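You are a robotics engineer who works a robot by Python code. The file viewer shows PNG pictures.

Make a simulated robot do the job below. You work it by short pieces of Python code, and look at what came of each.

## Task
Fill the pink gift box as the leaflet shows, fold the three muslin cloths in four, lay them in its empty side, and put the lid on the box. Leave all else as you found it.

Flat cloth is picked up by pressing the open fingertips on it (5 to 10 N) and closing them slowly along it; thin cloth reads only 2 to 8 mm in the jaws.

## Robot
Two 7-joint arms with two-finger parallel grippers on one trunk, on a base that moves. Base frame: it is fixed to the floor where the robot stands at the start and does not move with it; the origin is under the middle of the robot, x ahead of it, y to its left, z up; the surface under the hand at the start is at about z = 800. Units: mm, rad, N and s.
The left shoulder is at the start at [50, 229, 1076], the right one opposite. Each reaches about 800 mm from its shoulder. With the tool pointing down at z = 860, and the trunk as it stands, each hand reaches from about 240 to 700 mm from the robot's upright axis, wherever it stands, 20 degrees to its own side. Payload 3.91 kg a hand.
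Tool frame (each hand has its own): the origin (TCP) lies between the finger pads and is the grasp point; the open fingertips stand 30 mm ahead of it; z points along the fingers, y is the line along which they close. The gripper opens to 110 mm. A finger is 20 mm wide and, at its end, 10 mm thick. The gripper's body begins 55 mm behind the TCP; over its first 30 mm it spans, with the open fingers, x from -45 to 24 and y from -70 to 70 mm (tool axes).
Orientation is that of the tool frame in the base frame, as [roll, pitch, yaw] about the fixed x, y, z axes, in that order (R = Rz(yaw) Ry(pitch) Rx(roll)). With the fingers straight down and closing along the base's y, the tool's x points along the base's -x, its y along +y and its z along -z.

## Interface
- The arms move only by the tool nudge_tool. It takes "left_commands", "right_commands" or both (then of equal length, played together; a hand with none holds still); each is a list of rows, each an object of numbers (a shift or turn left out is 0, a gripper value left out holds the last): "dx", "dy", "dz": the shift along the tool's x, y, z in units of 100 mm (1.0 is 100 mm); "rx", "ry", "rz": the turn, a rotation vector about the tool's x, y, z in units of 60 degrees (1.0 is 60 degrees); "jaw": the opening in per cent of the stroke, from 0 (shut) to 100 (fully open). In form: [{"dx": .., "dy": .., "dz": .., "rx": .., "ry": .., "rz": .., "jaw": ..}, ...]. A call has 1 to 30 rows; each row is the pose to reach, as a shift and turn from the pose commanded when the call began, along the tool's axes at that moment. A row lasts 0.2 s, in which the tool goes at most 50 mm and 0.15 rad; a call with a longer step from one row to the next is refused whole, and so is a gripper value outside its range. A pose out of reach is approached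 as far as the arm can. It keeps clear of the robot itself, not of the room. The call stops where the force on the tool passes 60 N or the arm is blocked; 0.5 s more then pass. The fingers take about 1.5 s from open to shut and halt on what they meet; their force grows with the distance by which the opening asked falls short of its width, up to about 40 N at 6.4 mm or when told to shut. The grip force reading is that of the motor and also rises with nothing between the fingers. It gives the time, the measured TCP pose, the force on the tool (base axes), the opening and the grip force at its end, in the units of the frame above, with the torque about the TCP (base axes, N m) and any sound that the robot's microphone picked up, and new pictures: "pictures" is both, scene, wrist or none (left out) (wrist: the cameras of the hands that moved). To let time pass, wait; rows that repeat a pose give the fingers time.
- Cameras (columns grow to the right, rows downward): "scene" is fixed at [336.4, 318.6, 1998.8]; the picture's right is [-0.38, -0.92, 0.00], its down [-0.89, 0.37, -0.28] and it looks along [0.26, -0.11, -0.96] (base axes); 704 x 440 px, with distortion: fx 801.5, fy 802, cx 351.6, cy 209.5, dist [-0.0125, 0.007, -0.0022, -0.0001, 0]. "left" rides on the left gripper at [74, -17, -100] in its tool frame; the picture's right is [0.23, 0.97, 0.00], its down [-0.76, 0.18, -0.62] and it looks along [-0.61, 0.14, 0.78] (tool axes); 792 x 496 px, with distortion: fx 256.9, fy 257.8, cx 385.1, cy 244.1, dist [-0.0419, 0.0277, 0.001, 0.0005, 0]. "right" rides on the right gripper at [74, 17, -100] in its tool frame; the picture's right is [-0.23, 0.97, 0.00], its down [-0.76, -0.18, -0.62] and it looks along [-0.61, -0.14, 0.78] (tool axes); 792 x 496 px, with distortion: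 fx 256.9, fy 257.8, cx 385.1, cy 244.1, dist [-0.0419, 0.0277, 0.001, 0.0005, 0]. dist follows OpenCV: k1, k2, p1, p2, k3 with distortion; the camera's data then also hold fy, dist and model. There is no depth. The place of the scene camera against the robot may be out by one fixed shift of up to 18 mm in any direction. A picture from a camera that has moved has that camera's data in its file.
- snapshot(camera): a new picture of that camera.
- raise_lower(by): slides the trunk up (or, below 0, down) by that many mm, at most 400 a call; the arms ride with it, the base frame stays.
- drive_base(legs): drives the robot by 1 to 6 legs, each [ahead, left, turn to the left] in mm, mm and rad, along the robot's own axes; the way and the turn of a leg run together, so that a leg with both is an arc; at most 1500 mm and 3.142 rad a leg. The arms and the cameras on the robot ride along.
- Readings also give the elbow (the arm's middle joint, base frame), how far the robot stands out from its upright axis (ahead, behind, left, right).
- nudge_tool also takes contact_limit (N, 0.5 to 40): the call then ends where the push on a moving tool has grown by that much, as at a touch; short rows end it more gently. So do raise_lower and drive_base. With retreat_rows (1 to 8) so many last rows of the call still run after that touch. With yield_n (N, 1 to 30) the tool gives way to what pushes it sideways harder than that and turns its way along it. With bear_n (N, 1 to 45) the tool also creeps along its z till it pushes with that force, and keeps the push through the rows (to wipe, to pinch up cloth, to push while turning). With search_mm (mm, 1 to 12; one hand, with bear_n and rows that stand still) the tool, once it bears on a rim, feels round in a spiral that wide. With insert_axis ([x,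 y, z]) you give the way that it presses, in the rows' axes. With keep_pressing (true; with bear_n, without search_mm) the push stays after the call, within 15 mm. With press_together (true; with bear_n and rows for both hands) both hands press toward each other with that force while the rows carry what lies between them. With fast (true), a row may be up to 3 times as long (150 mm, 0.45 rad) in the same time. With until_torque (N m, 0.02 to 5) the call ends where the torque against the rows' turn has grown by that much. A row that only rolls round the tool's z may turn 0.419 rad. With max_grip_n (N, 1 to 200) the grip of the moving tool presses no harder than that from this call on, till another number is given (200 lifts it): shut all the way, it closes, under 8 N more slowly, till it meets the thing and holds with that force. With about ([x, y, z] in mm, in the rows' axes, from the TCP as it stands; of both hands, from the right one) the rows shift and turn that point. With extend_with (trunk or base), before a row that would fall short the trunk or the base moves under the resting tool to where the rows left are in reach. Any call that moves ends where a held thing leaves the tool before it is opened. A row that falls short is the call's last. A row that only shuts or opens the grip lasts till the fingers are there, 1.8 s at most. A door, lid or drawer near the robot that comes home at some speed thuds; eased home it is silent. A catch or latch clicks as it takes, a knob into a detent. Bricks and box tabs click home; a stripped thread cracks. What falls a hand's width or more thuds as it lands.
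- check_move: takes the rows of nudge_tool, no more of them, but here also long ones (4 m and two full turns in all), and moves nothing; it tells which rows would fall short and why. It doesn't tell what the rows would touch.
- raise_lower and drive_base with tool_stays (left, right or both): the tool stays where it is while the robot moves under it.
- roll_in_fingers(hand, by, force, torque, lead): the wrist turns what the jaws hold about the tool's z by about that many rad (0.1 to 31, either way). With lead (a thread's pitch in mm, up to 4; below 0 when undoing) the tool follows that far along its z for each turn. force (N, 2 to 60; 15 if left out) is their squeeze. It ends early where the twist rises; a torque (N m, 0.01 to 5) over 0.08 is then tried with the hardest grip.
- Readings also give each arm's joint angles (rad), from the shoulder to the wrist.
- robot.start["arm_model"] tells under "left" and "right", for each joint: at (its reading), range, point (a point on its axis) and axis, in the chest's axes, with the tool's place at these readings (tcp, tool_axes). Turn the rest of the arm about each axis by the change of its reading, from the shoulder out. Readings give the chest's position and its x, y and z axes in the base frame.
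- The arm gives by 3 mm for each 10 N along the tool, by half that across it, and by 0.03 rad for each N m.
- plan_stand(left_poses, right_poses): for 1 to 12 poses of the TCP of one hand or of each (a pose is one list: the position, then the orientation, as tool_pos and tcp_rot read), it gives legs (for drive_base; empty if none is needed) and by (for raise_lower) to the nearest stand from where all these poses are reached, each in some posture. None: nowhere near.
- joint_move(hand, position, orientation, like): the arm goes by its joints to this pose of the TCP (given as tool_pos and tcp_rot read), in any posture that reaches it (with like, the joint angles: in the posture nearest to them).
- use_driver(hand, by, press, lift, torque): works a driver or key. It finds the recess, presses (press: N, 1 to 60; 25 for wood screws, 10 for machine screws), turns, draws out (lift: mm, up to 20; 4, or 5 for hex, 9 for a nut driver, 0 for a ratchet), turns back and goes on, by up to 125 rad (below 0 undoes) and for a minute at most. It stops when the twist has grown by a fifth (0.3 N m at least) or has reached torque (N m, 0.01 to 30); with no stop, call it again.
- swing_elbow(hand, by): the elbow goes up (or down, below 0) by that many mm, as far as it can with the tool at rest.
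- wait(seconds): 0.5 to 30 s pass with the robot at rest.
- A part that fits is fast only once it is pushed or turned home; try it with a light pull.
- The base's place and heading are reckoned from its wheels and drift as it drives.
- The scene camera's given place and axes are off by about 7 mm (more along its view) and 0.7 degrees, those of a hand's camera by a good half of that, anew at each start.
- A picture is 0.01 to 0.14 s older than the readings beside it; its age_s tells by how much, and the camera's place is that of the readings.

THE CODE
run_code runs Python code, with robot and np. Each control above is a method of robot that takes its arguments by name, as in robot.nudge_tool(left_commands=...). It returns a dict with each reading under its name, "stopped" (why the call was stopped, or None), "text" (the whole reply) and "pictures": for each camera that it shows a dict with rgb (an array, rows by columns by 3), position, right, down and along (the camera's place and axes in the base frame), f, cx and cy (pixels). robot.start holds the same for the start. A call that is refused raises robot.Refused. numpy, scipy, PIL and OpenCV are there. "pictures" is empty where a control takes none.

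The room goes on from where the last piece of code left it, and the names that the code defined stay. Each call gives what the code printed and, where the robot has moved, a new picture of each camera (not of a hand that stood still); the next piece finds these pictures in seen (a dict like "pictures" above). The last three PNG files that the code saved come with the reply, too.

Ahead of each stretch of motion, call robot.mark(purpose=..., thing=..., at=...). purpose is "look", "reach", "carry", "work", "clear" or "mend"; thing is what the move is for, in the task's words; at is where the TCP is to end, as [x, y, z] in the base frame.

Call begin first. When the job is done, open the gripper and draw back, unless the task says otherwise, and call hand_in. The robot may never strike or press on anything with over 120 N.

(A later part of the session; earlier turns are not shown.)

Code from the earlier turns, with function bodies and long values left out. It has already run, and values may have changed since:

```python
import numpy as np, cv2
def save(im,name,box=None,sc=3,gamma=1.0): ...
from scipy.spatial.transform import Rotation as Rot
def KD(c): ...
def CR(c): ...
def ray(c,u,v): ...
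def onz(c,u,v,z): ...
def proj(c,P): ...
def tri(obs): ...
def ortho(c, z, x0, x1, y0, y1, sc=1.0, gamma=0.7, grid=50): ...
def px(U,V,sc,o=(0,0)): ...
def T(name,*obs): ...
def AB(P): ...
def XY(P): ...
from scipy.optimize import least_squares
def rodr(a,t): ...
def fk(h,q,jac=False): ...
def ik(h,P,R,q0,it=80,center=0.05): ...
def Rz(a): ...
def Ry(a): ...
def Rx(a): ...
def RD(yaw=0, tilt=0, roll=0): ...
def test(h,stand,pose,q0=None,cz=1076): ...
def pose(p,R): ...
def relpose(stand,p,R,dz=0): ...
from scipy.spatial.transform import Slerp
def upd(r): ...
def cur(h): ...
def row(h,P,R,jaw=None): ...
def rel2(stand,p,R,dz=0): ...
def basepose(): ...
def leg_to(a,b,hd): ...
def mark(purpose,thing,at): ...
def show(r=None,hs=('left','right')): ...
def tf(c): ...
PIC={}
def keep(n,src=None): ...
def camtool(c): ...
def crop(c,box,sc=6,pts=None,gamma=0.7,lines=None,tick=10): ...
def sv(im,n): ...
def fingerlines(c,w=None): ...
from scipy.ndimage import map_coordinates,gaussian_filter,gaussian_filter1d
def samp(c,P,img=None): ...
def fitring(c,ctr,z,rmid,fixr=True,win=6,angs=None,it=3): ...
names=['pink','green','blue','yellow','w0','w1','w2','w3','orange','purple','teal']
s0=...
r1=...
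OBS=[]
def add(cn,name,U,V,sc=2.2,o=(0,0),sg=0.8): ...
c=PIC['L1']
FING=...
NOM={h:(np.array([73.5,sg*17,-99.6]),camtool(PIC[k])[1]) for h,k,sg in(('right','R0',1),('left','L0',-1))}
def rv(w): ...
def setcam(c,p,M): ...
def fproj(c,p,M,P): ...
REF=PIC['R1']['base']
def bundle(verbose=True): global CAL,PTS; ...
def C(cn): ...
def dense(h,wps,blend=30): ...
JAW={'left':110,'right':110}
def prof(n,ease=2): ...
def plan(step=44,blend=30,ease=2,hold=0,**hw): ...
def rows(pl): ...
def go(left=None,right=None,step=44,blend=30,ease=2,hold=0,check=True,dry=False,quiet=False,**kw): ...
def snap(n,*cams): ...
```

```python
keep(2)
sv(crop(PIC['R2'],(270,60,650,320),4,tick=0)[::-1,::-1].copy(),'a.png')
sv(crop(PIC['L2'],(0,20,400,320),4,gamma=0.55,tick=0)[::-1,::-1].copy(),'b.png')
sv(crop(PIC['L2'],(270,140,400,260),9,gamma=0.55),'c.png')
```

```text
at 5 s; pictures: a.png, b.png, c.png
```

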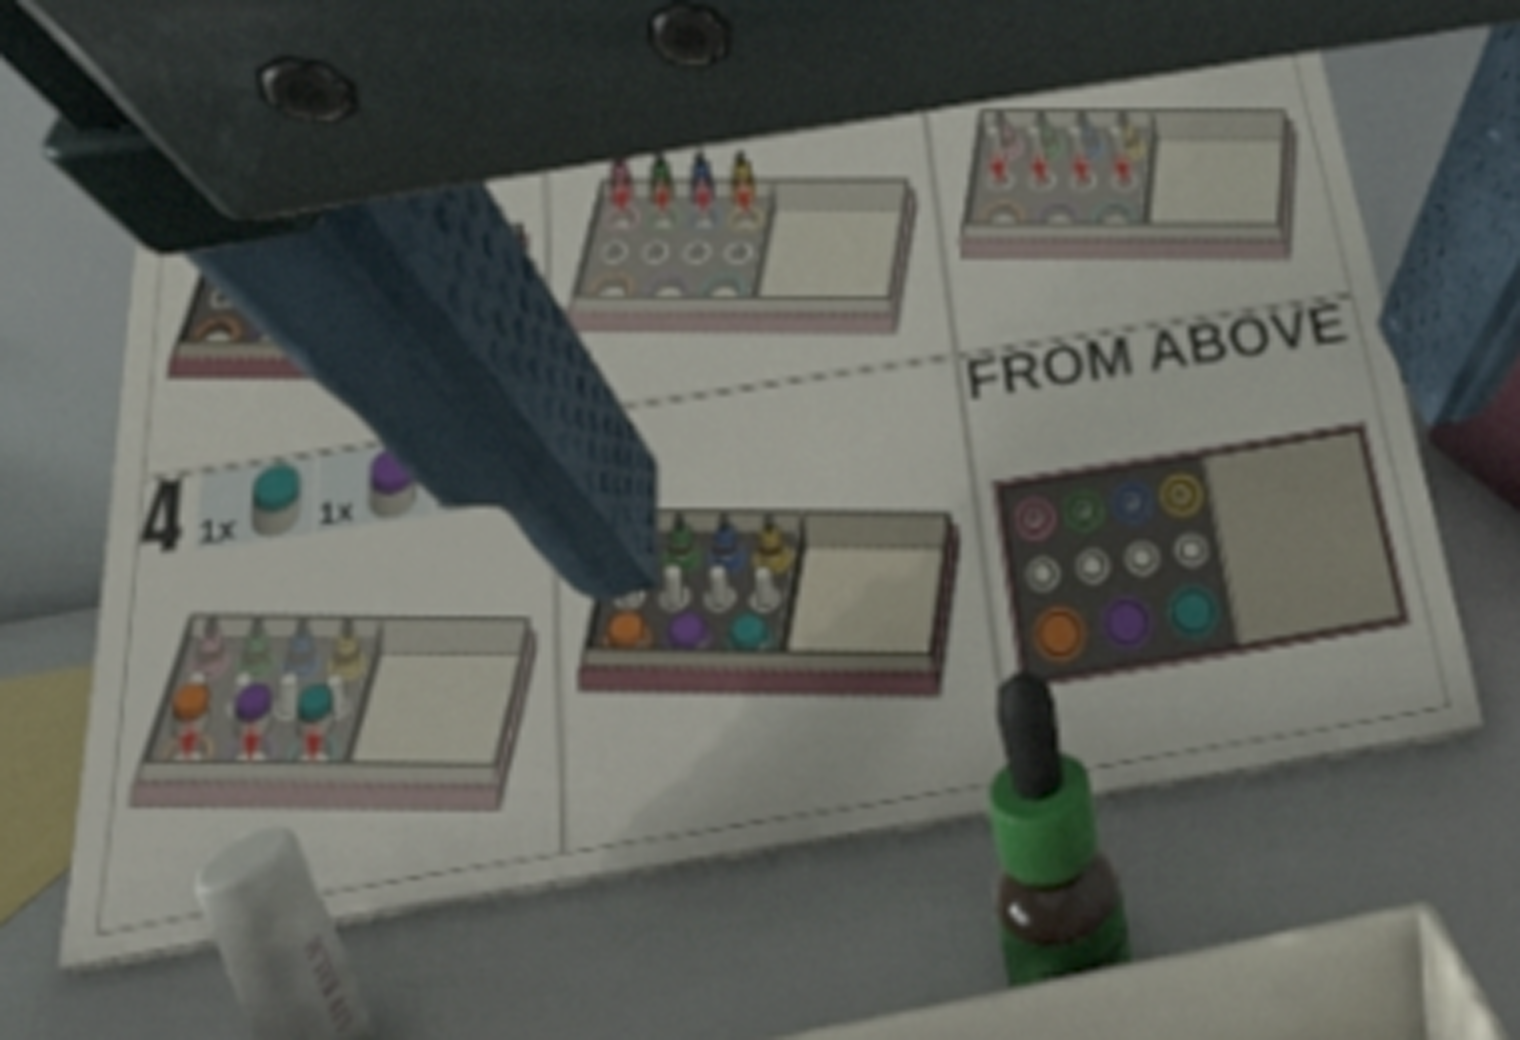

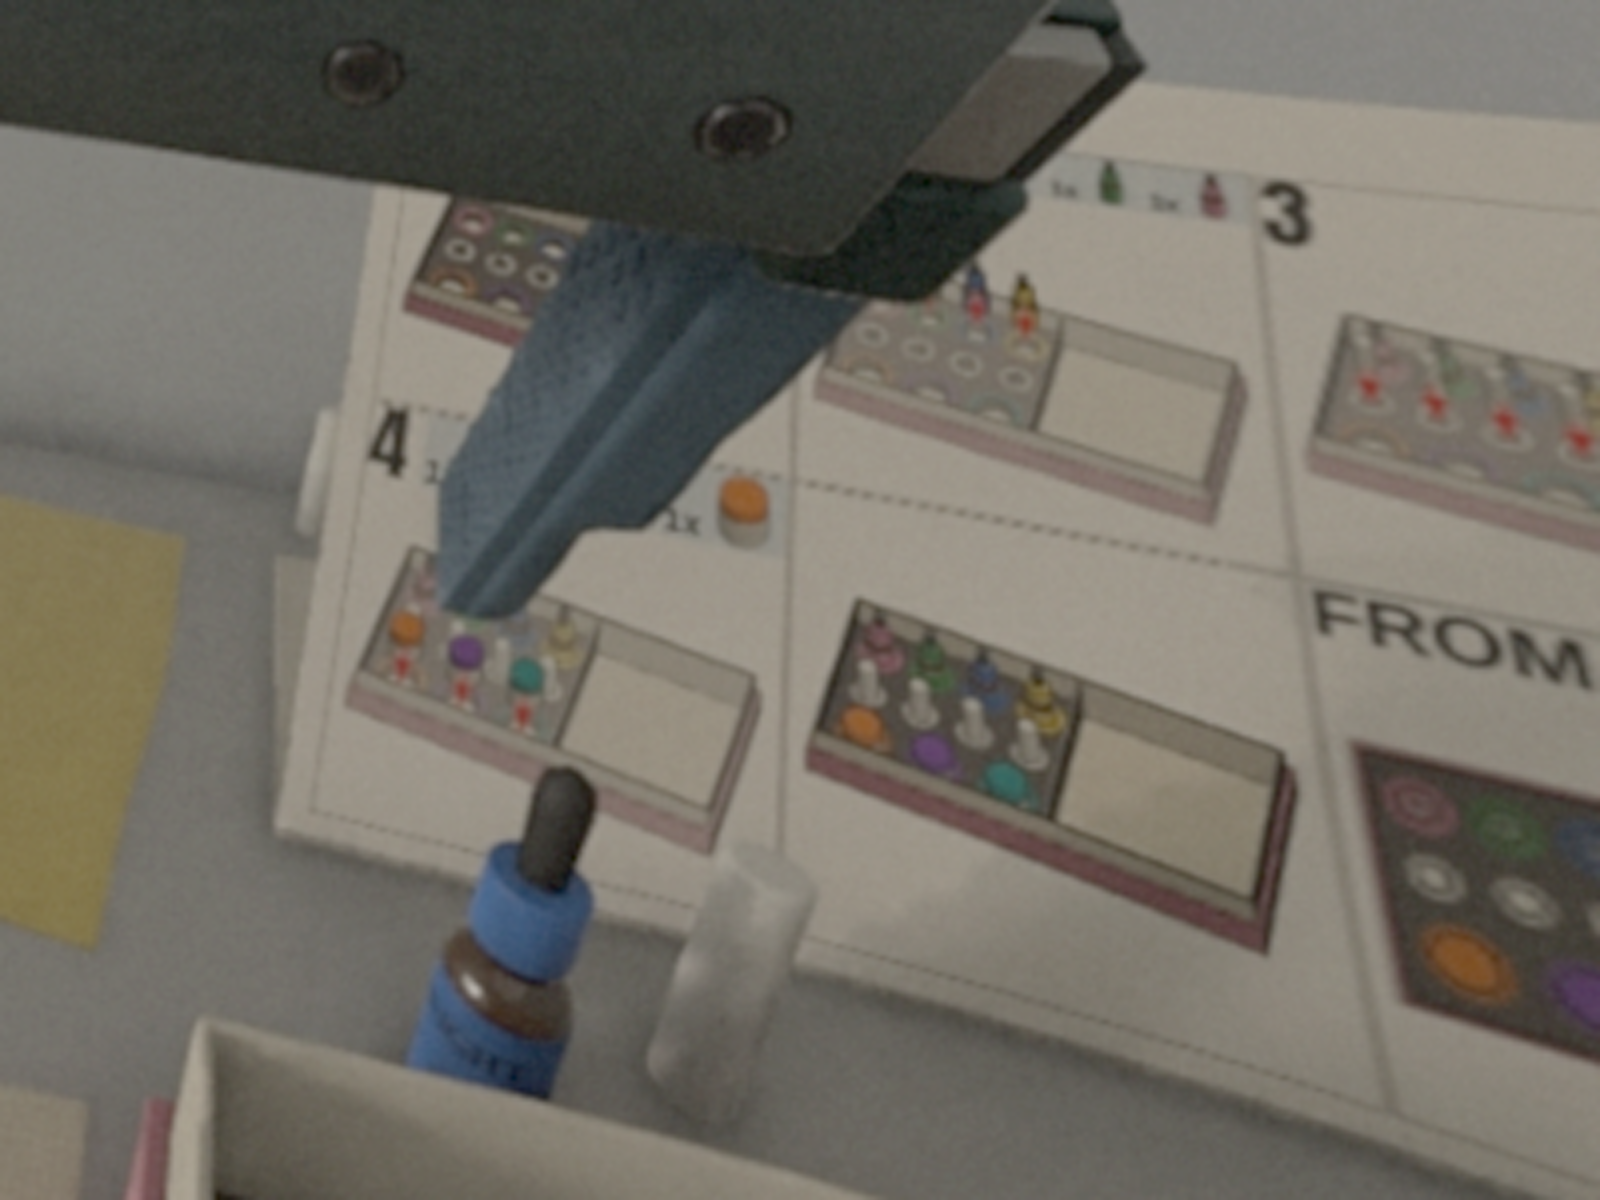

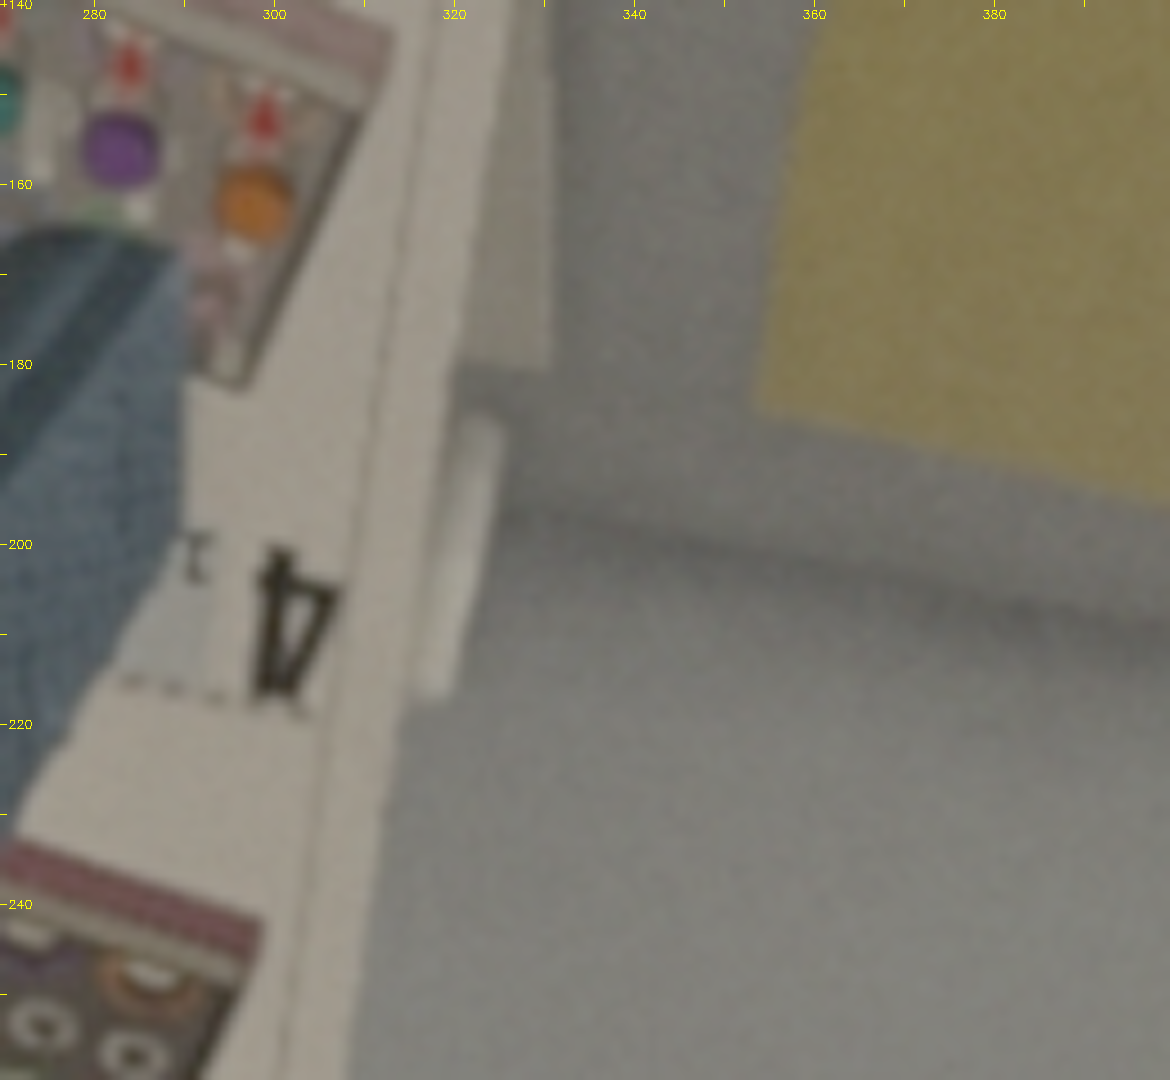

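```python
L2=C('L2');R2=C('R2');S=C('S0')
for n,p in dict(tube=(321.5,186.5),foot=(330.7,180.7),foot0=(331.5,112),wall=(340,198),wall2=(395,209),yBR=(353.3,185.3),yFR=(376,84),yFL=(571,141),yBL=(467,208)).items(): print(n,onz(L2,*p,796.5))
def onplane(c,u,v,k,val):
    d=ray(c,u,v);o=c['position'];return o+d*(val-o[k])/d[k]
P=onz(L2,321.5,186.5,796);print('tube top',onplane(L2,317.5,217,0,P[0]))
def fl(U,V,box,sc): return px((box[2]-box[0])*sc-1-U,(box[3]-box[1])*sc-1-V,sc,box[:2])
bR=(270,60,650,320);bL=(0,20,400,320)
new=[('x_leafBL',(62,966),(275,831)),('x_l4',(163,515),(390,443)),('x_lcross',(955,356),(1299,575)),('x_lor',(190,702),(406,629)),('x_lteal',(1192,610),None),('x_l2c',(895,331),(1212,522)),('x_l1c',(168,377),(404,310)),('x_l3c',(961,257),(1310,468)),('x_lFA',(997,483),(1352,742)),('d_blue',None,(563,795)),('d_green',(1025,697),None)]
for n,a,b in new:
    if a and b: print(n,*tri([(R2,*fl(*a,bR,4)),(L2,*fl(*b,bL,4))]))
    if n=='x_lteal':continue
    if a: OBS.append(('R2',n,np.array(fl(*a,bR,4)),0.7))
    if b: OBS.append(('L2',n,np.array(fl(*b,bL,4)),0.7))
sv(crop(PIC['R2'],(0,0,420,290),4),'a.png')
sv(crop(PIC['L2'],(180,0,660,260),3.5,gamma=0.55),'b.png')
```

```text
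tube [1018.8  512.8  796.5]
foot [982.4 533.4 796.5]
foot0 [786.8 540.2 796.5]
wall [1061.4  552.3  796.5]
wall2 [1061.4  682.3  796.5]
yBR [982.2 578.8 796.5]
yFR [727.6 589.3 796.5]
yFL [733.8 834.4 796.5]
yBL [976.4 821.3 796.5]
tube top [1019.9  518.1  863.9]
x_leafBL [777.7 540.9 804.8] [0.9901226544778962, 0.990122654477987]
x_l4 [838.4 521.9 913.9] [1.0384840180931698, 1.0384840180929744]
x_lcross [838.4 262.  925.4] [0.018317803086440838, 0.018317803086811604]
x_lor [809.  509.9 863.3] [0.4231171810237489, 0.4231171810236749]
x_l2c [845.1 280.6 935. ] [0.28484949481201854, 0.28484949481230387]
x_l1c [861.  522.8 954.2] [0.7389042019756217, 0.7389042019756029]
x_l3c [855.3 255.1 954.3] [0.23524102920420242, 0.23524102920435297]
x_lFA [818.4 254.7 886.7] [0.407985947505317, 0.40798594750511247]
at 5 s; pictures: a.png, b.png
```

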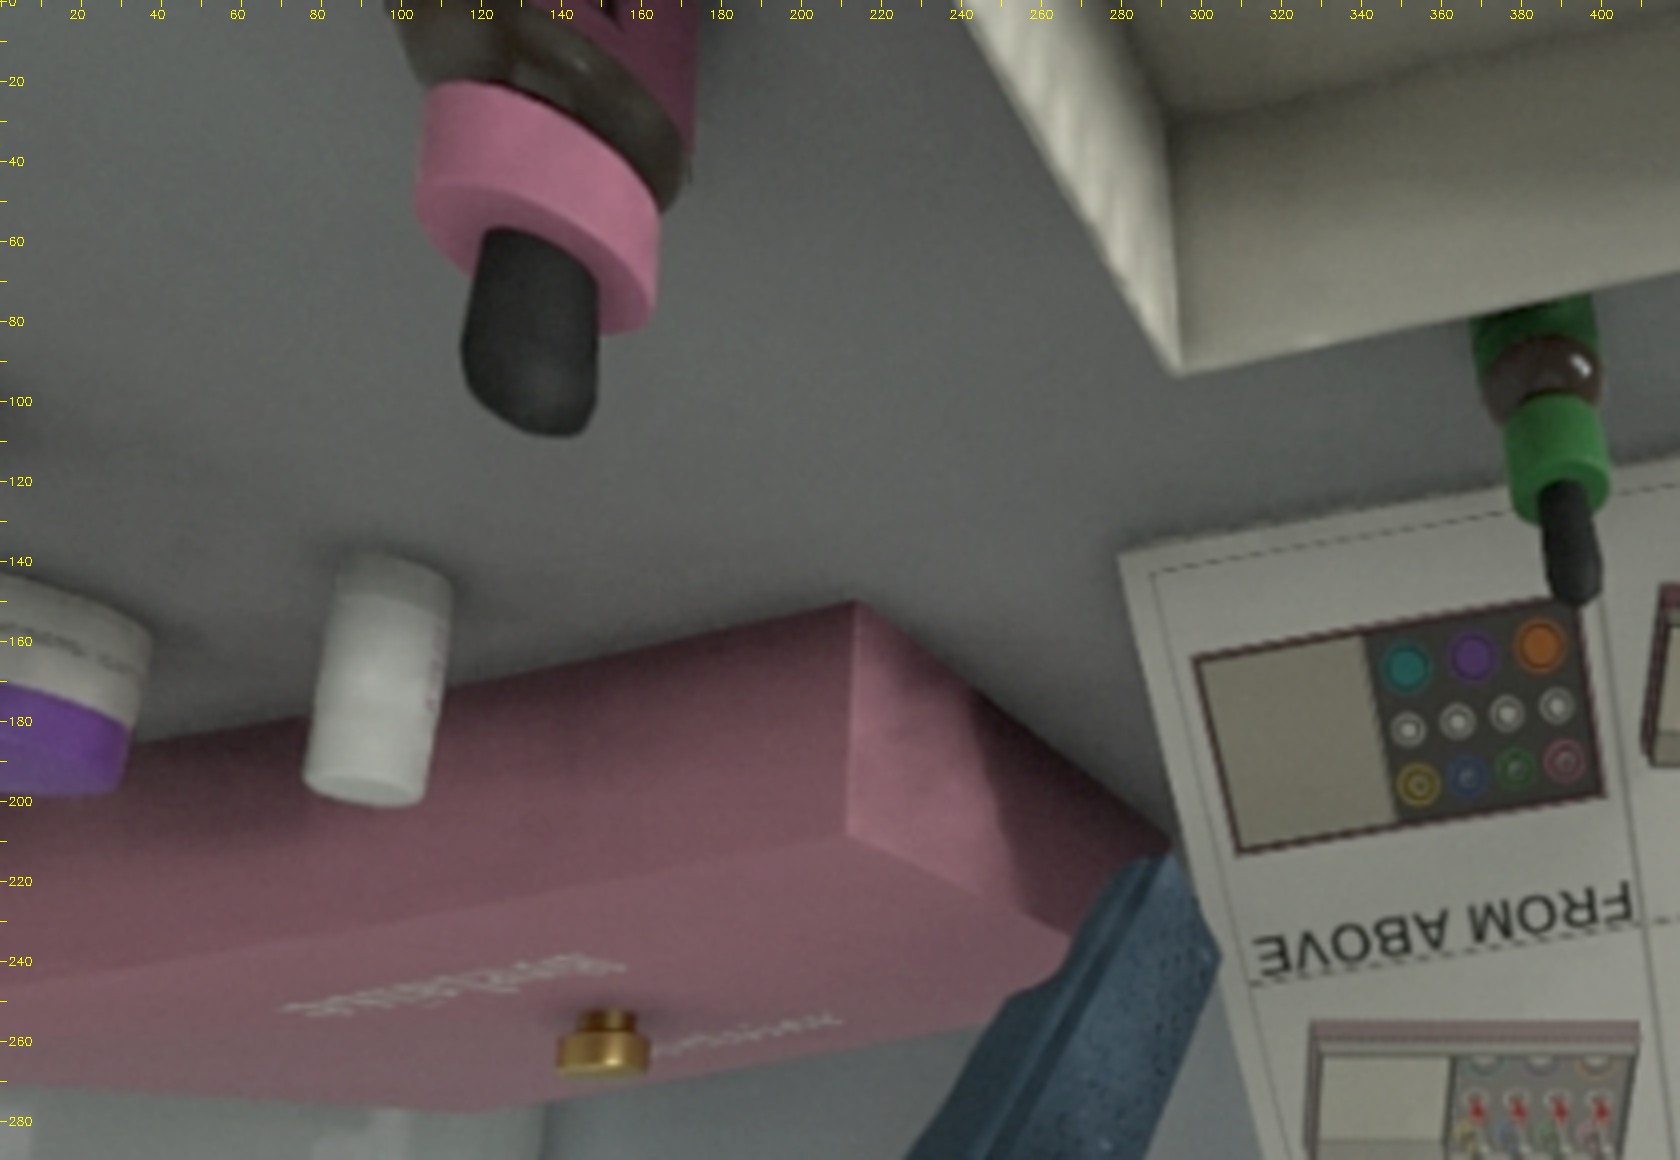

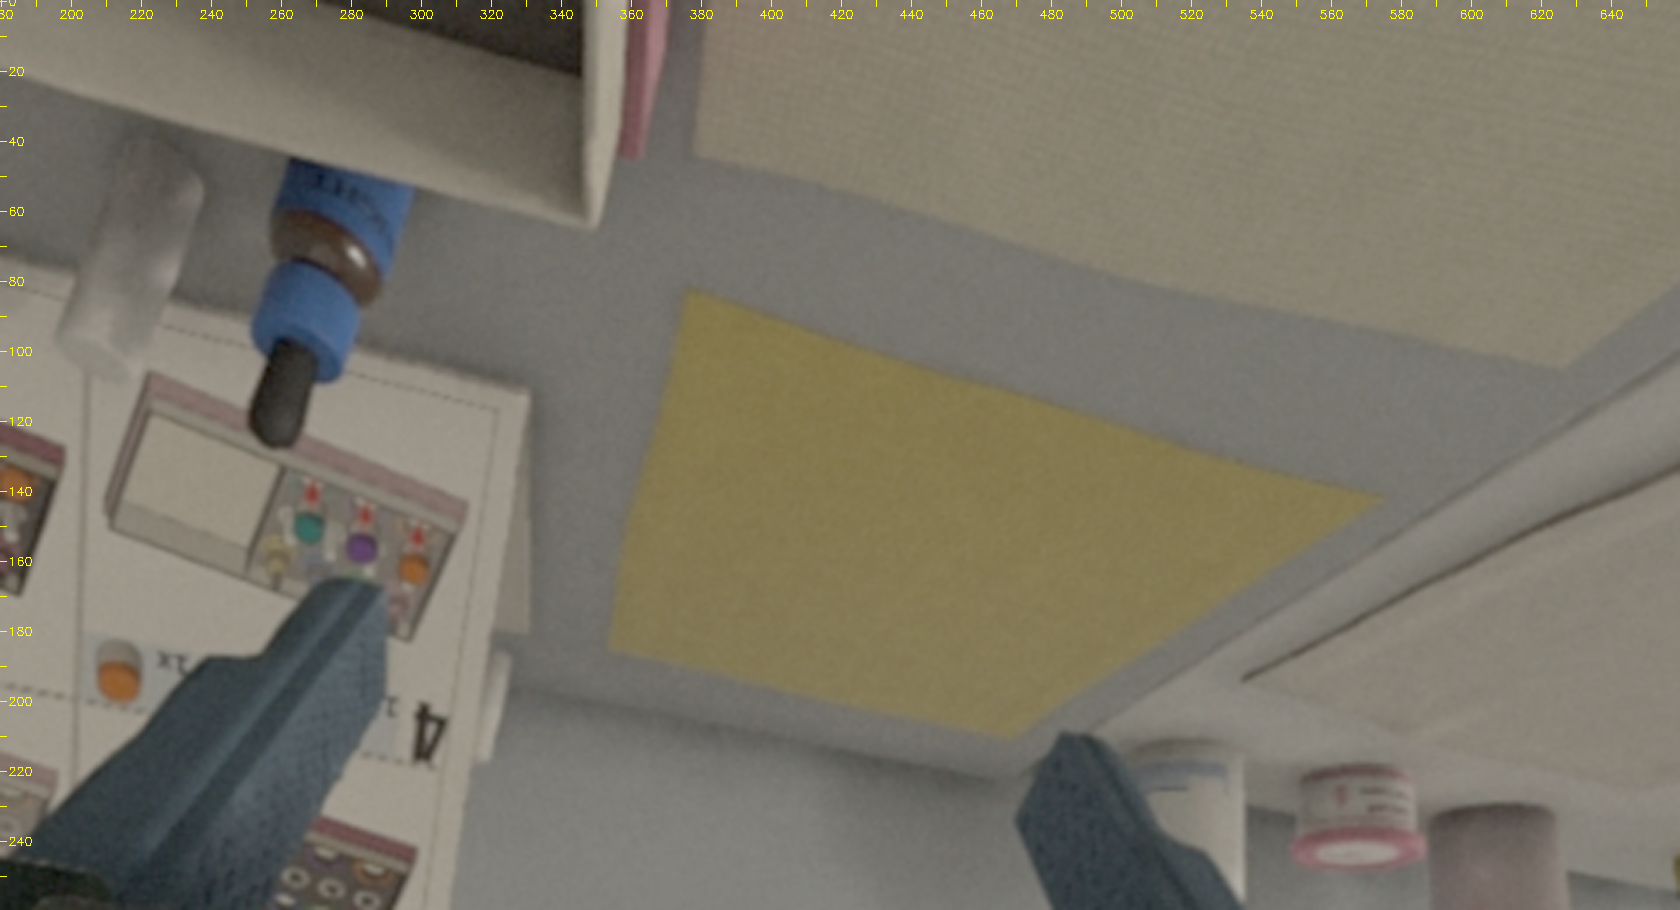

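```python
add('R2','t_lidFL',856,600,4);add('R2','x_lidFLtop',848,833,4);add('R2','r_BR',1178,376,4);add('R2','x_leafBR',1118,555,4);add('R2','d_pink',532,372,4,sg=3)
OBS.append(('L2','r_BL',np.array(px(594,229,3.5,(180,0))),0.8));OBS.append(('L2','c_beigeBR',np.array(px(694,155,3.5,(180,0))),0.8));OBS.append(('L2','c_beigeBL',np.array(px(1564,370,3.5,(180,0))),0.8))
OBS.append(('L2','c_yellowFL',np.array(px(1389,497,3.5,(180,0))),0.8));OBS.append(('L2','c_yellowFR',np.array(px(689,288,3.5,(180,0))),0.8));add('S0','c_yellowFR',517,337,2.5)
x,idx=bundle()
for n in PTS:
    if n[0] in 'dr' or n in('h_pink','h_teal'):print(n,PTS[n])
def circ(P,r,n=40,R=np.eye(3)):
    a=np.linspace(0,2*np.pi,n);return np.array(P,float)+np.stack([r*np.cos(a),r*np.sin(a),0*a],1)@R.T
def solid(c,P,prof,R=np.eye(3)): return [proj(c,circ(np.array(P,float)+R@[0,0,z],r,R=R)) for r,z in prof]
ZT=PTS['t_FL'][2]
DROP=[(14,0),(14,44),(11,54),(11,70),(5.5,70),(5.5,89)]
def view(cn,P,prof,half=45,sc=6,zc=45,extra=[],gamma=0.6,R=np.eye(3)):
    c=C(cn);u,v=proj(c,np.array(P,float)+[0,0,zc])[0];u=int(np.clip(u-half,0,c['rgb'].shape[1]-2*half));v=int(np.clip(v-half,0,c['rgb'].shape[0]-2*half))
    return crop(c,(u,v,u+2*half,v+2*half),sc,lines=solid(c,P,prof,R)+[proj(c,e) for e in extra],gamma=gamma)
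D={n:np.r_[PTS['d_'+n][:2],ZT] for n in('blue','green','pink','yellow')}
sv(np.vstack([np.hstack([view('L2',D['blue'],DROP,60,4),view('R2',D['blue'],DROP,60,4),view('R2',D['green'],DROP,48,5)]),np.hstack([view('R2',D['pink'],DROP,60,4),view('R0',D['yellow'],DROP,40,6),view('S2',D['yellow'],DROP,24,10)])]),'a.png')
```

```text
cost 41.514974462712686 103
Sp [0.8809, 2.041, -14.151]; Sr [-0.0001, -0.006, -0.0204]; rightp [0.3927, -1.3505, 1.3668]; rightr [-0.0013, -0.0028, 0.0015]; righto [1.492, -0.0431, -0.5186]; leftp [-0.8994, -1.8645, -0.3861]; leftr [-0.0002, 0.0057, -0.0013]; lefto [-1.5108, 0.0057, 0.7521]; L0p [-0.0176, -0.322, -0.0567]; L0r [-0.0015, -0.0008, -0.0003]; (np.float64(0.0), np.float64(-0.0)) [5.5279, 0.56, 0.0034]; L1p [0.5388, -0.052, 0.6847]; L1r [0.0004, -0.0033, -0.001]; (np.float64(160.0), np.float64(340.0)) [-0.0, -0.0, -0.0]; L2p [-0.9471, 0.3779, -0.415]; L2r [0.0029, 0.0024, 0.0022]; R0p [0.0994, 0.3308, 0.6326]; R0r [-0.0009, -0.0005, -0.0001]; R1p [1.4286, 0.2099, 0.0616]; R1r [0.0007, -0.001, -0.0023]; R2p [-1.0251, -0.5674, -0.8642]; R2r [-0.0015, 0.0029, 0.0022]; zh [823.3486]; zt [797.8679]; zr [859.1861]; zd [887.0952]; 
  res L0 d_green [-0.3  3.8]
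  res L2 c_yellowFL [-1.3  0.5]
  res R0 c_beigeBL [-2.   0.7]
  res R2 d_pink [-1.   2.6]
  res S0 r_FL [ 0.3 -1.5]
right [-0.2 -1.1 -0.5  1.  -0.3 -1.5  1.5  1.4]
left [ 0.4 -0.6  0.2  1.5  0.1 -1.2 -1.1  0.5]
d_blue [702.5 498.4 887.1]
d_green [701.2 252.7 887.1]
d_pink [615.4 110.6 887.1]
d_yellow [527.2  61.8 887.1]
h_pink [616.7 537.9 823.3]
h_teal [502.  391.3 823.3]
r_BL [652.8 569.9 859.2]
r_BR [658.8 185.4 859.2]
r_FL [456.6 566.4 859.2]
r_FR [461.8 182.6 859.2]
r_div [653.9 353.5 859.2]
at 5 s; pictures: a.png
```

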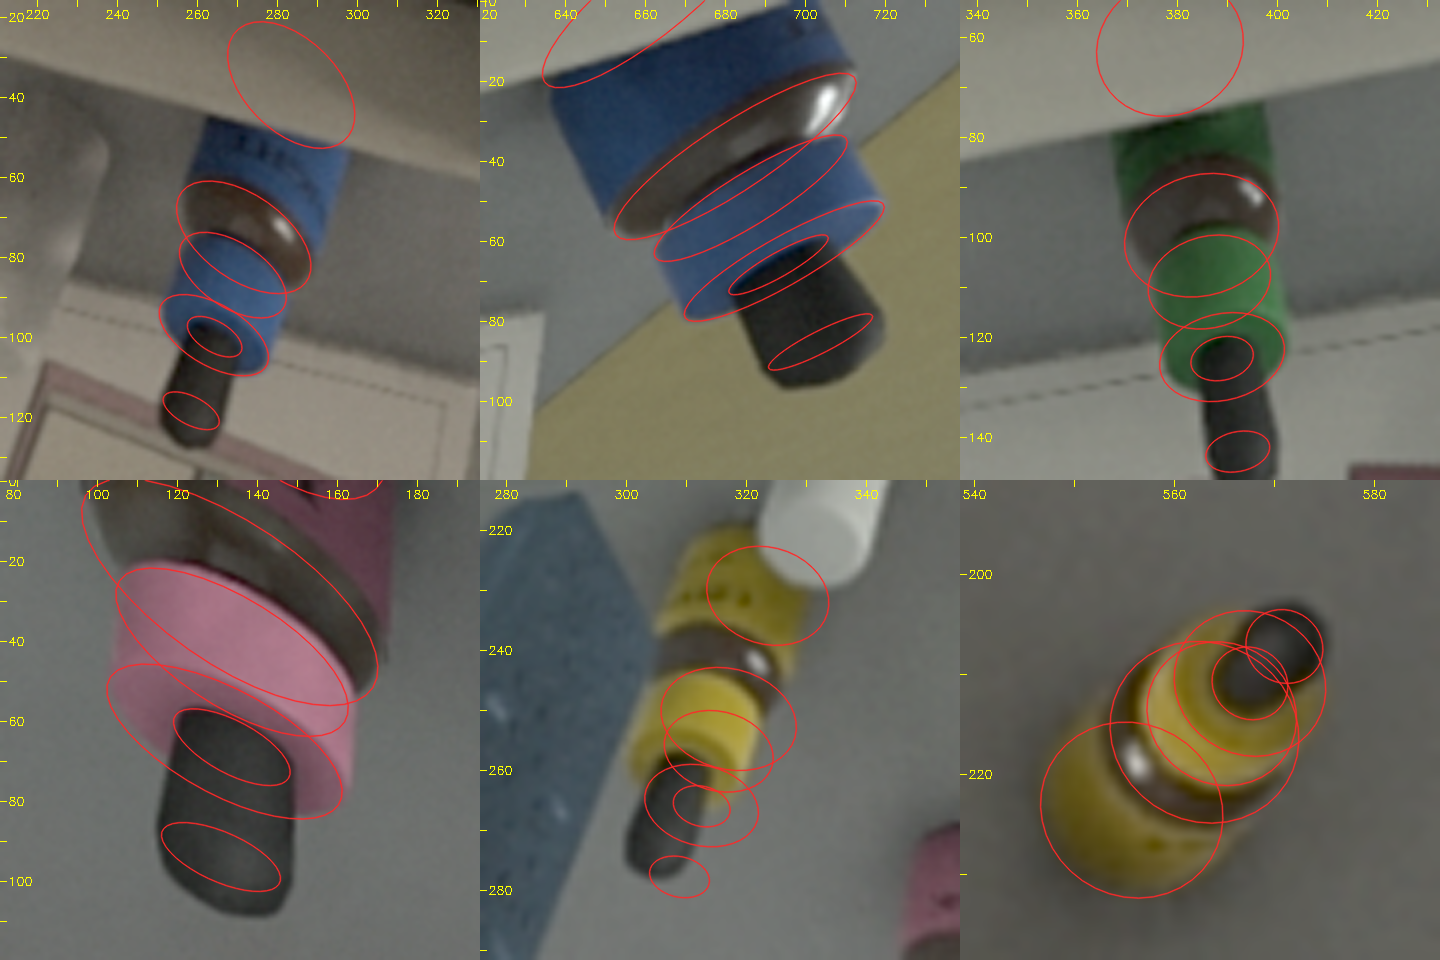

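```python
DROP=[(14.8,0),(14.8,43),(11.3,53),(11.3,70),(6,70),(6,89)]
mark('reach','blue and green dropper bottles',(702,498,935))
r=go(left=[((702.5,498.4,935),RD(0),46)],right=[((701.2,252.7,935),RD(0),46)],step=40)
```

```text
stopped: None | t 7.3 {}
left [702.4 499.5 935. ] z [0.003, -0.002, -1.0] yaw 0.2 F [ 0.1 -0.3  0.3] w 46.3 g 0.1 q [ 108.   14. -112.   67.  113.  -81.   39.] elb [ 458.9  672.7 1162. ]
right [701.4 253.6 935.6] z [0.0, -0.002, -1.0] yaw 0.1 F [-0.1  0.1  0.2] w 46.3 g 0.1 q [  95.   35.  -88.   86.  -86.   95. -119.] elb [ 539.2    2.  1099.1]
NOTE ["left joints allow a turn about the tool's z of: [3.665, -2.443]", "right joints allow a turn about the tool's z of: [5.061, -0.873]"]
at 7 s; pictures: scene, right, left
```

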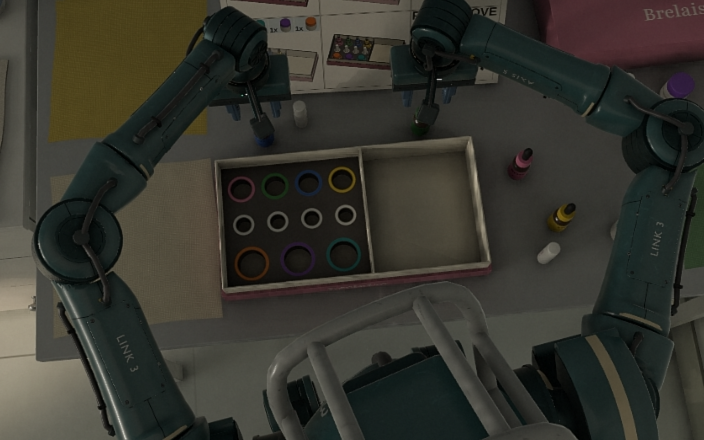

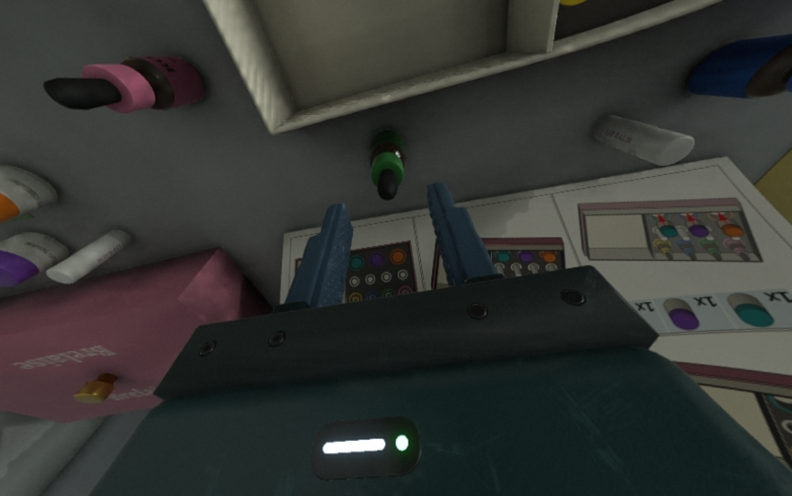

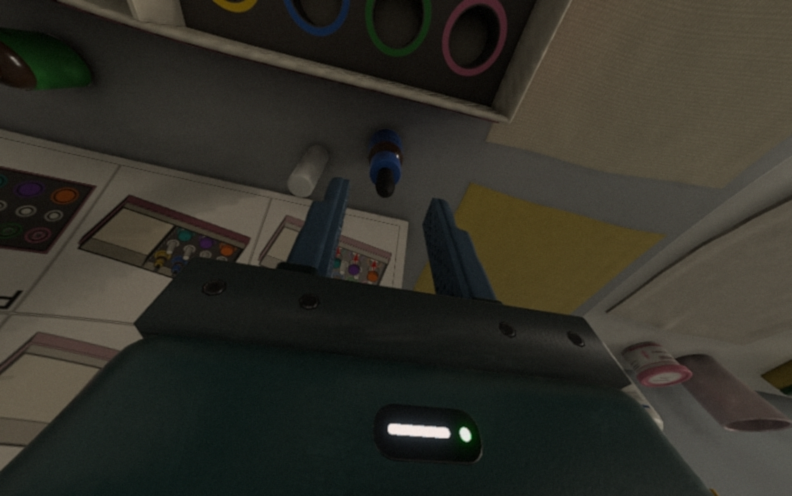

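```python
keep(3)
def silpts(c,P,segs,rims,R=np.eye(3)):
    "3D silhouette points and 3D outward normals of a solid of revolution"
    o=R.T@(c['position']-P);d=np.hypot(o[0],o[1]);a0=np.arctan2(o[1],o[0]);pts=[];nr=[]
    for r,z0,z1 in segs:
        for sg in(1,-1):
            a=a0+sg*np.arccos(r/d);n=np.array([np.cos(a),np.sin(a),0])
            for z in np.arange(z0,z1,2.): pts.append(n*r+[0,0,z]);nr.append(n)
    for r,z,side in rims: # side +1: half toward camera, -1: far half
        for a in a0+(0 if side>0 else np.pi)+np.linspace(-1.2,1.2,int(r*1.6)):
            n=np.array([np.cos(a),np.sin(a),0]);pts.append(n*r+[0,0,z]);nr.append(n)
    return np.array(pts)@R.T,np.array(nr)@R.T
def grads(c,s_=0.8):
    f=np.log(c['rgb'].astype(float)+25)
    return [np.stack([gaussian_filter(f[...,k],s_,order=o) for k in range(3)],-1) for o in((0,1),(1,0))]
def fitsolid(cn,P,model,rng=6,R=np.eye(3),zr=0):
    c=C(cn);gx,gy=grads(c);P=np.array(P,float);M=CR(c);best=P
    for w,st in((rng,0.75),(1,0.15)):
        pts,nr=silpts(c,best,*model,R);g=np.arange(-w,w+1e-6,st);gz=[0] if not zr else (np.arange(-zr,zr+.1,1.) if w>1 else np.arange(-1,1.1,.25))
        off=np.array([[a,b,z] for a in g for b in g for z in gz])@R.T
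        u0=fproj(c,c['position'],M,best+pts);tg_=np.cross(nr,R[:,2]);
        n2=fproj(c,c['position'],M,best+pts+nr*.1)-u0;n2/=np.linalg.norm(n2,axis=1,keepdims=True)
        uv=fproj(c,c['position'],M,best+off[:,None,:]+pts[None])
        v=np.stack([map_coordinates(gx[...,k],[uv[...,1],uv[...,0]],order=1)*n2[:,0]+map_coordinates(gy[...,k],[uv[...,1],uv[...,0]],order=1)*n2[:,1] for k in range(3)],-1)
        sc_=np.sqrt(np.linalg.norm(v,axis=-1)).mean(1);best=best+off[sc_.argmax()]
    return best,sc_.max()
MD=([(14.8,4,40),(11.3,56,70),(6,76,88)],[(14.8,1,1),(11.3,53,1),(6,70,1),(11.3,70,-1)])
out=[]
for cn,n in(('L3','blue'),('R3','green'),('R3','pink')):
    P,sc_=fitsolid(cn,D[n],MD);print(n,P,sc_);D[n]=P;out.append(view(cn,P,DROP,45 if n!='pink' else 90,6 if n!='pink' else 3))
sv(np.hstack(out),'a.png')
for n in('pink','green','blue'):
    print(n,fitring(C('L3'),PTS['h_'+n],PTS['h_pink'][2],18.6,False),PTS['h_'+n])
```

```text
blue [704.5 497.9 797.9] 0.3260711089458365
green [699.  254.  797.9] 0.3474990746648068
pink [613.9 112.1 797.9] 0.39084206170686747
pink (array([616.6, 536. , 823.3]), np.float64(18.29740649995736), np.int64(54)) [616.7 537.9 823.3]
green (array([617.5, 485.4, 823.3]), np.float64(18.15673170965006), np.int64(42)) [617.2 486.2 823.3]
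blue (array([618.1, 435. , 823.3]), np.float64(18.028333148222575), np.int64(28)) [618.1 435.1 823.3]
at 7 s; pictures: a.png
```

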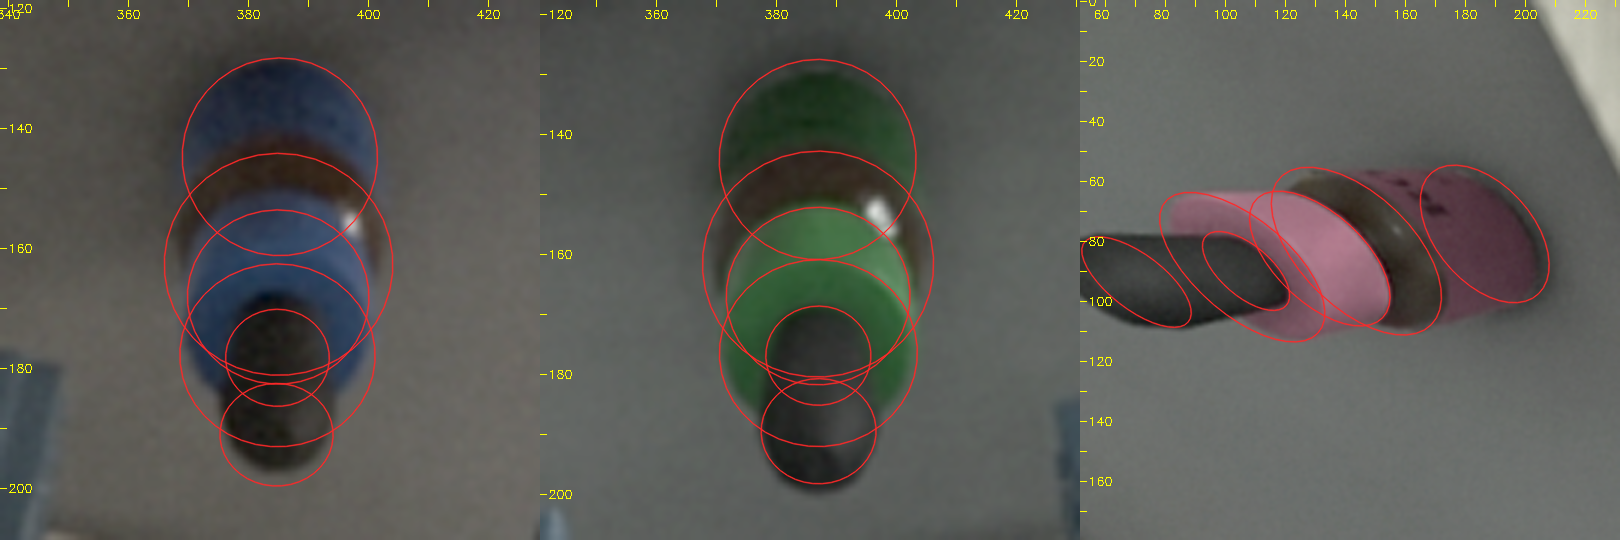

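```python
DROP=[(14,0),(14,43),(11,53),(11,70),(5.7,70),(5.7,89)]
MD=([(14,4,40),(11,56,70),(5.7,76,88)],[(14,1,1),(11,53,1),(5.7,70,1)])
for cn,n in(('L3','blue'),('R3','green'),('R3','pink')):
    P,sc_=fitsolid(cn,D[n],MD);print(n,P,sc_);D[n]=P
ZG=ZT+85
assert abs(D['blue'][0]-703)<2.5 and abs(D['green'][0]-700)<2.5
def at(P,z): return np.array([P[0],P[1],z],float)
def shut(*hs,force=15,w=0,**kw):
    r=upd(robot.nudge_tool(**{h+'_commands':[dict(jaw=w/1.1)] for h in hs},max_grip_n=force,**kw))
    for h in hs:JAW[h]=w
    show(r,hs);return r
mark('reach','blue and green dropper bottles',at(D['blue'],ZG))
r=go(left=[(at(D['blue'],915),RD(0),40),(at(D['blue'],ZG),None,36)],right=[(at(D['green'],915),RD(0),40),(at(D['green'],ZG),None,36)],step=20,blend=10)
r=shut('left','right',force=20)
```

```text
blue [703.2 497.5 797.9] 0.356270506205366
green [698.9 253.6 797.9] 0.374836416900452
pink [614.  112.5 797.9] 0.42207647995386205
stopped: None | t 8.6 {}
left [703.8 497.7 882.5] z [0.003, -0.0, -1.0] yaw 0.2 F [0.5 0.  0.2] w 36.1 g 0.0 q [ 104.   13. -115.   67.  111.  -76.   40.] elb [ 466.1  669.6 1139.9]
right [699.3 253.2 882.5] z [-0.002, -0.002, -1.0] yaw 0.1 F [-0.5  0.1  0.4] w 36.4 g 0.0 q [  91.   35.  -92.   88.  -89.   89. -119.] elb [ 539.1   -1.  1080.1]
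NOTE ["left joints allow a turn about the tool's z of: [3.665, -2.443]", "right joints allow a turn about the tool's z of: [5.061, -0.873]"]
stopped: None | t 9.7 {}
left [703.8 497.7 882.6] z [0.003, -0.0, -1.0] yaw 0.2 F [0.5 0.  0.6] w 21.1 g 16.6 q [ 104.   13. -115.   67.  111.  -76.   40.] elb [ 466.1  669.6 1139.9]
right [699.2 253.  882.5] z [-0.002, -0.002, -1.0] yaw 0.1 F [0.1 0.  0. ] w 21.3 g 17.0 q [  91.   35.  -92.   88.  -89.   89. -118.] elb [ 539.1   -1.  1080.1]
at 10 s; pictures: scene, right, left
```

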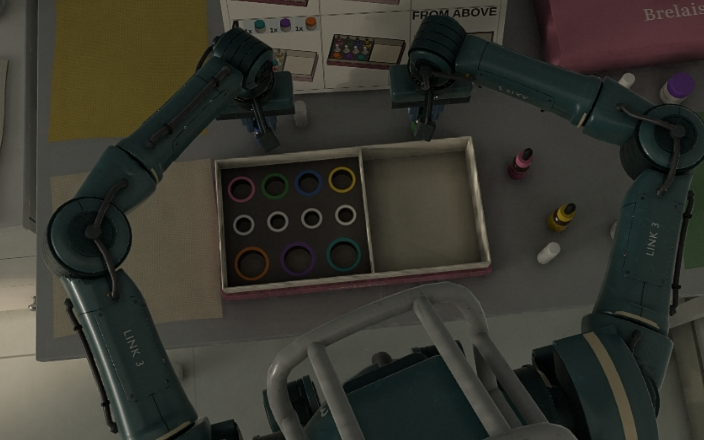

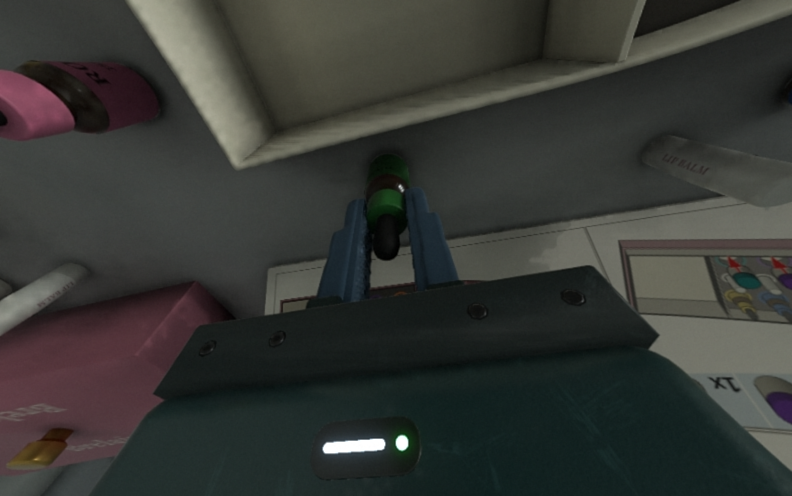

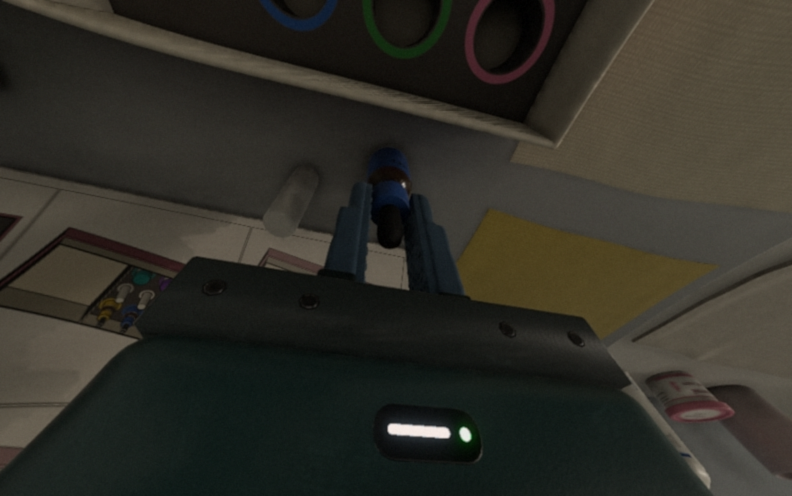

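```python
keep(4)
H={n:PTS['h_'+n].copy() for n in names};ZH=H['pink'][2]
INH={}
for cn,h,n in(('L4','left','blue'),('R4','right','green')):
    p,R=cur(h);P,sc_=fitsolid(cn,at(p,ZT),([(14,4,30),(5.7,76,88)],[(14,1,1),(11,53,1),(5.7,70,1)]),rng=4);INH[h]=R.T@(P-p);print(n,P,sc_,INH[h])
mark('carry','blue dropper bottle',at(H['blue'],922))
pl_,_=cur('left');pr_,_=cur('right')
r=go(left=[(at(pl_,972),RD(0)),(at(H['blue'],972),None),(at(H['blue'],922),None)],right=[(at(pr_,972),RD(0)),((660,235,975),None)],step=32,blend=16)
```

```text
blue [701.3 497.5 797.9] 0.3235595458819097 [ 2.7 -0.2 84.7]
green [699.  252.8 797.9] 0.3382591559947613 [ 0.  -0.1 84.6]
stopped: None | t 12.1 {}
left [617.6 435.1 922.4] z [-0.004, -0.004, -1.0] yaw -0.3 F [ 0.4  0.4 -0.2] w 21.1 g 17.5 q [ 112.   15. -112.   89.  112.  -75.   58.] elb [ 450.7  675.7 1181.9]
right [660.  234.9 975.1] z [0.004, -0.002, -1.0] yaw 0.1 F [ 0.1 -0.2 -0.5] w 21.3 g 20.2 q [  99.   41.  -87.   97.  -82.   99. -114.] elb [ 522.4  -28.8 1118. ]
NOTE ["left joints allow a turn about the tool's z of: [4.014, -2.269]", "right joints allow a turn about the tool's z of: [5.061, -0.873]"]
at 12 s; pictures: scene, right, left
```

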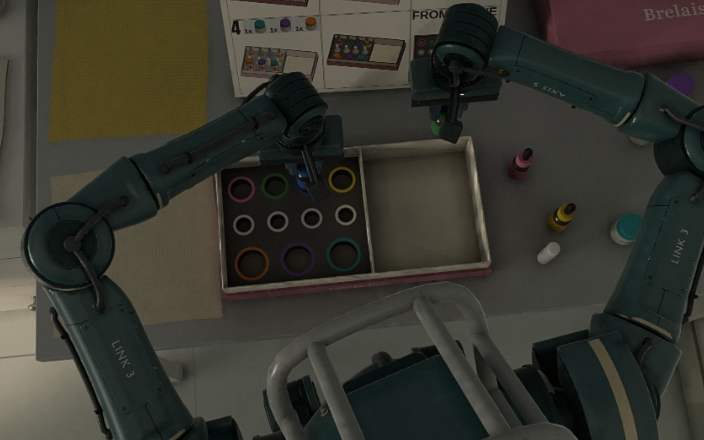

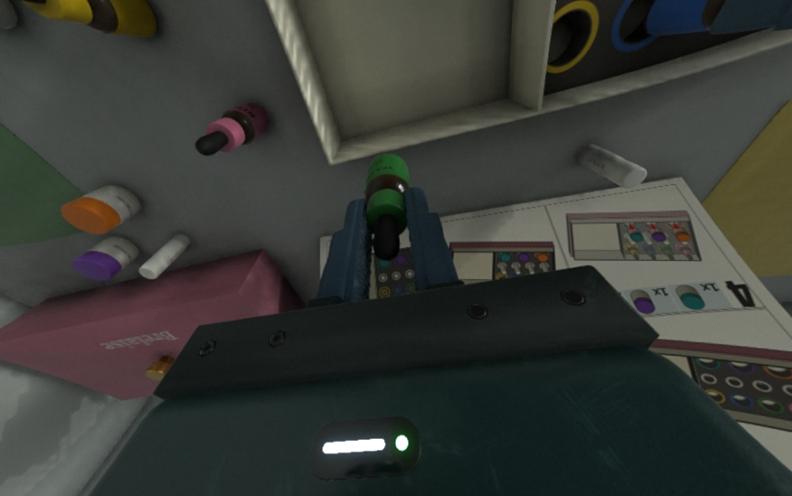

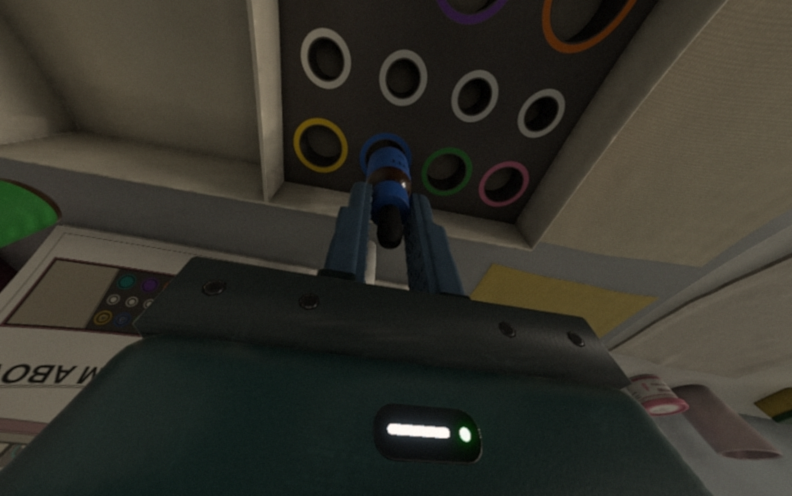

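```python
keep(5)
RM={n:(13.8 if n[0]=='w' else (23.45 if n in('orange','purple','teal') else 18.65)) for n in names}
def rings(cn,ns,addobs=False,verbose=True):
    "pose of the foam in this picture's told frame"
    c=C(cn);ob=[]
    for n in ns:
        P,r_,inl=fitring(c,H[n],ZH,RM[n],False,win=5)
        if inl>=45 and abs(r_-RM[n])<0.8:
            ob.append((n,proj(c,P)[0]))
            if addobs: OBS.append((cn,'h_'+n,proj(c,P)[0],0.4))
        elif verbose: print('skip',n,inl,r_)
    Hs=np.array([H[n] for n,_ in ob]);ctr=Hs.mean(0);uv=np.array([u for _,u in ob])
    f=lambda x,P:(P-ctr)@rv(x[3:]).T+ctr+x[:3]
    r=least_squares(lambda x:np.r_[((fproj(c,c['position'],CR(c),f(x,Hs))-uv)/0.3).ravel(),x[3:]/0.01,x[2]/3],np.zeros(6))
    if verbose:print('foam shift',np.round(r.x[:3],2).tolist(),'rot deg',np.round(np.degrees(r.x[3:]),2).tolist(),'n',len(ob),'rms px',round(0.3*np.sqrt((r.fun[:-4]**2).mean()),2))
    return {n:f(r.x,H[n]) for n in H}
HL=rings('L5',['yellow','green','pink','w0','w1','w2','w3'],True)
p,R=cur('left')
MDH=([(14,4,30),(5.7,76,88)],[(14,1,1),(11,53,1),(5.7,70,1)])
P,sc_=fitsolid('L5',p+R@INH['left'],MDH,rng=3);print(P,sc_,R.T@(P-p),'hole',HL['blue'])
sv(np.hstack([view('L5',P,DROP,50,7,zc=30,extra=[circ(HL['blue'],16),circ(HL['blue'],21),circ(at(P,HL['blue'][2]),14)]),view('R5',cur('right')[0]+cur('right')[1]@INH['right'],DROP,50,7,zc=30)]),'a.png')
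```

```text
foam shift [0.57, -1.67, -2.14] rot deg [-0.22, -0.13, -0.01] n 7 rms px 0.06
[615.2 434.7 837.7] 0.45520764433082817 [ 2.1 -0.1 84.7] hole [618.6 433.4 821.4]
at 12 s; pictures: a.png
```

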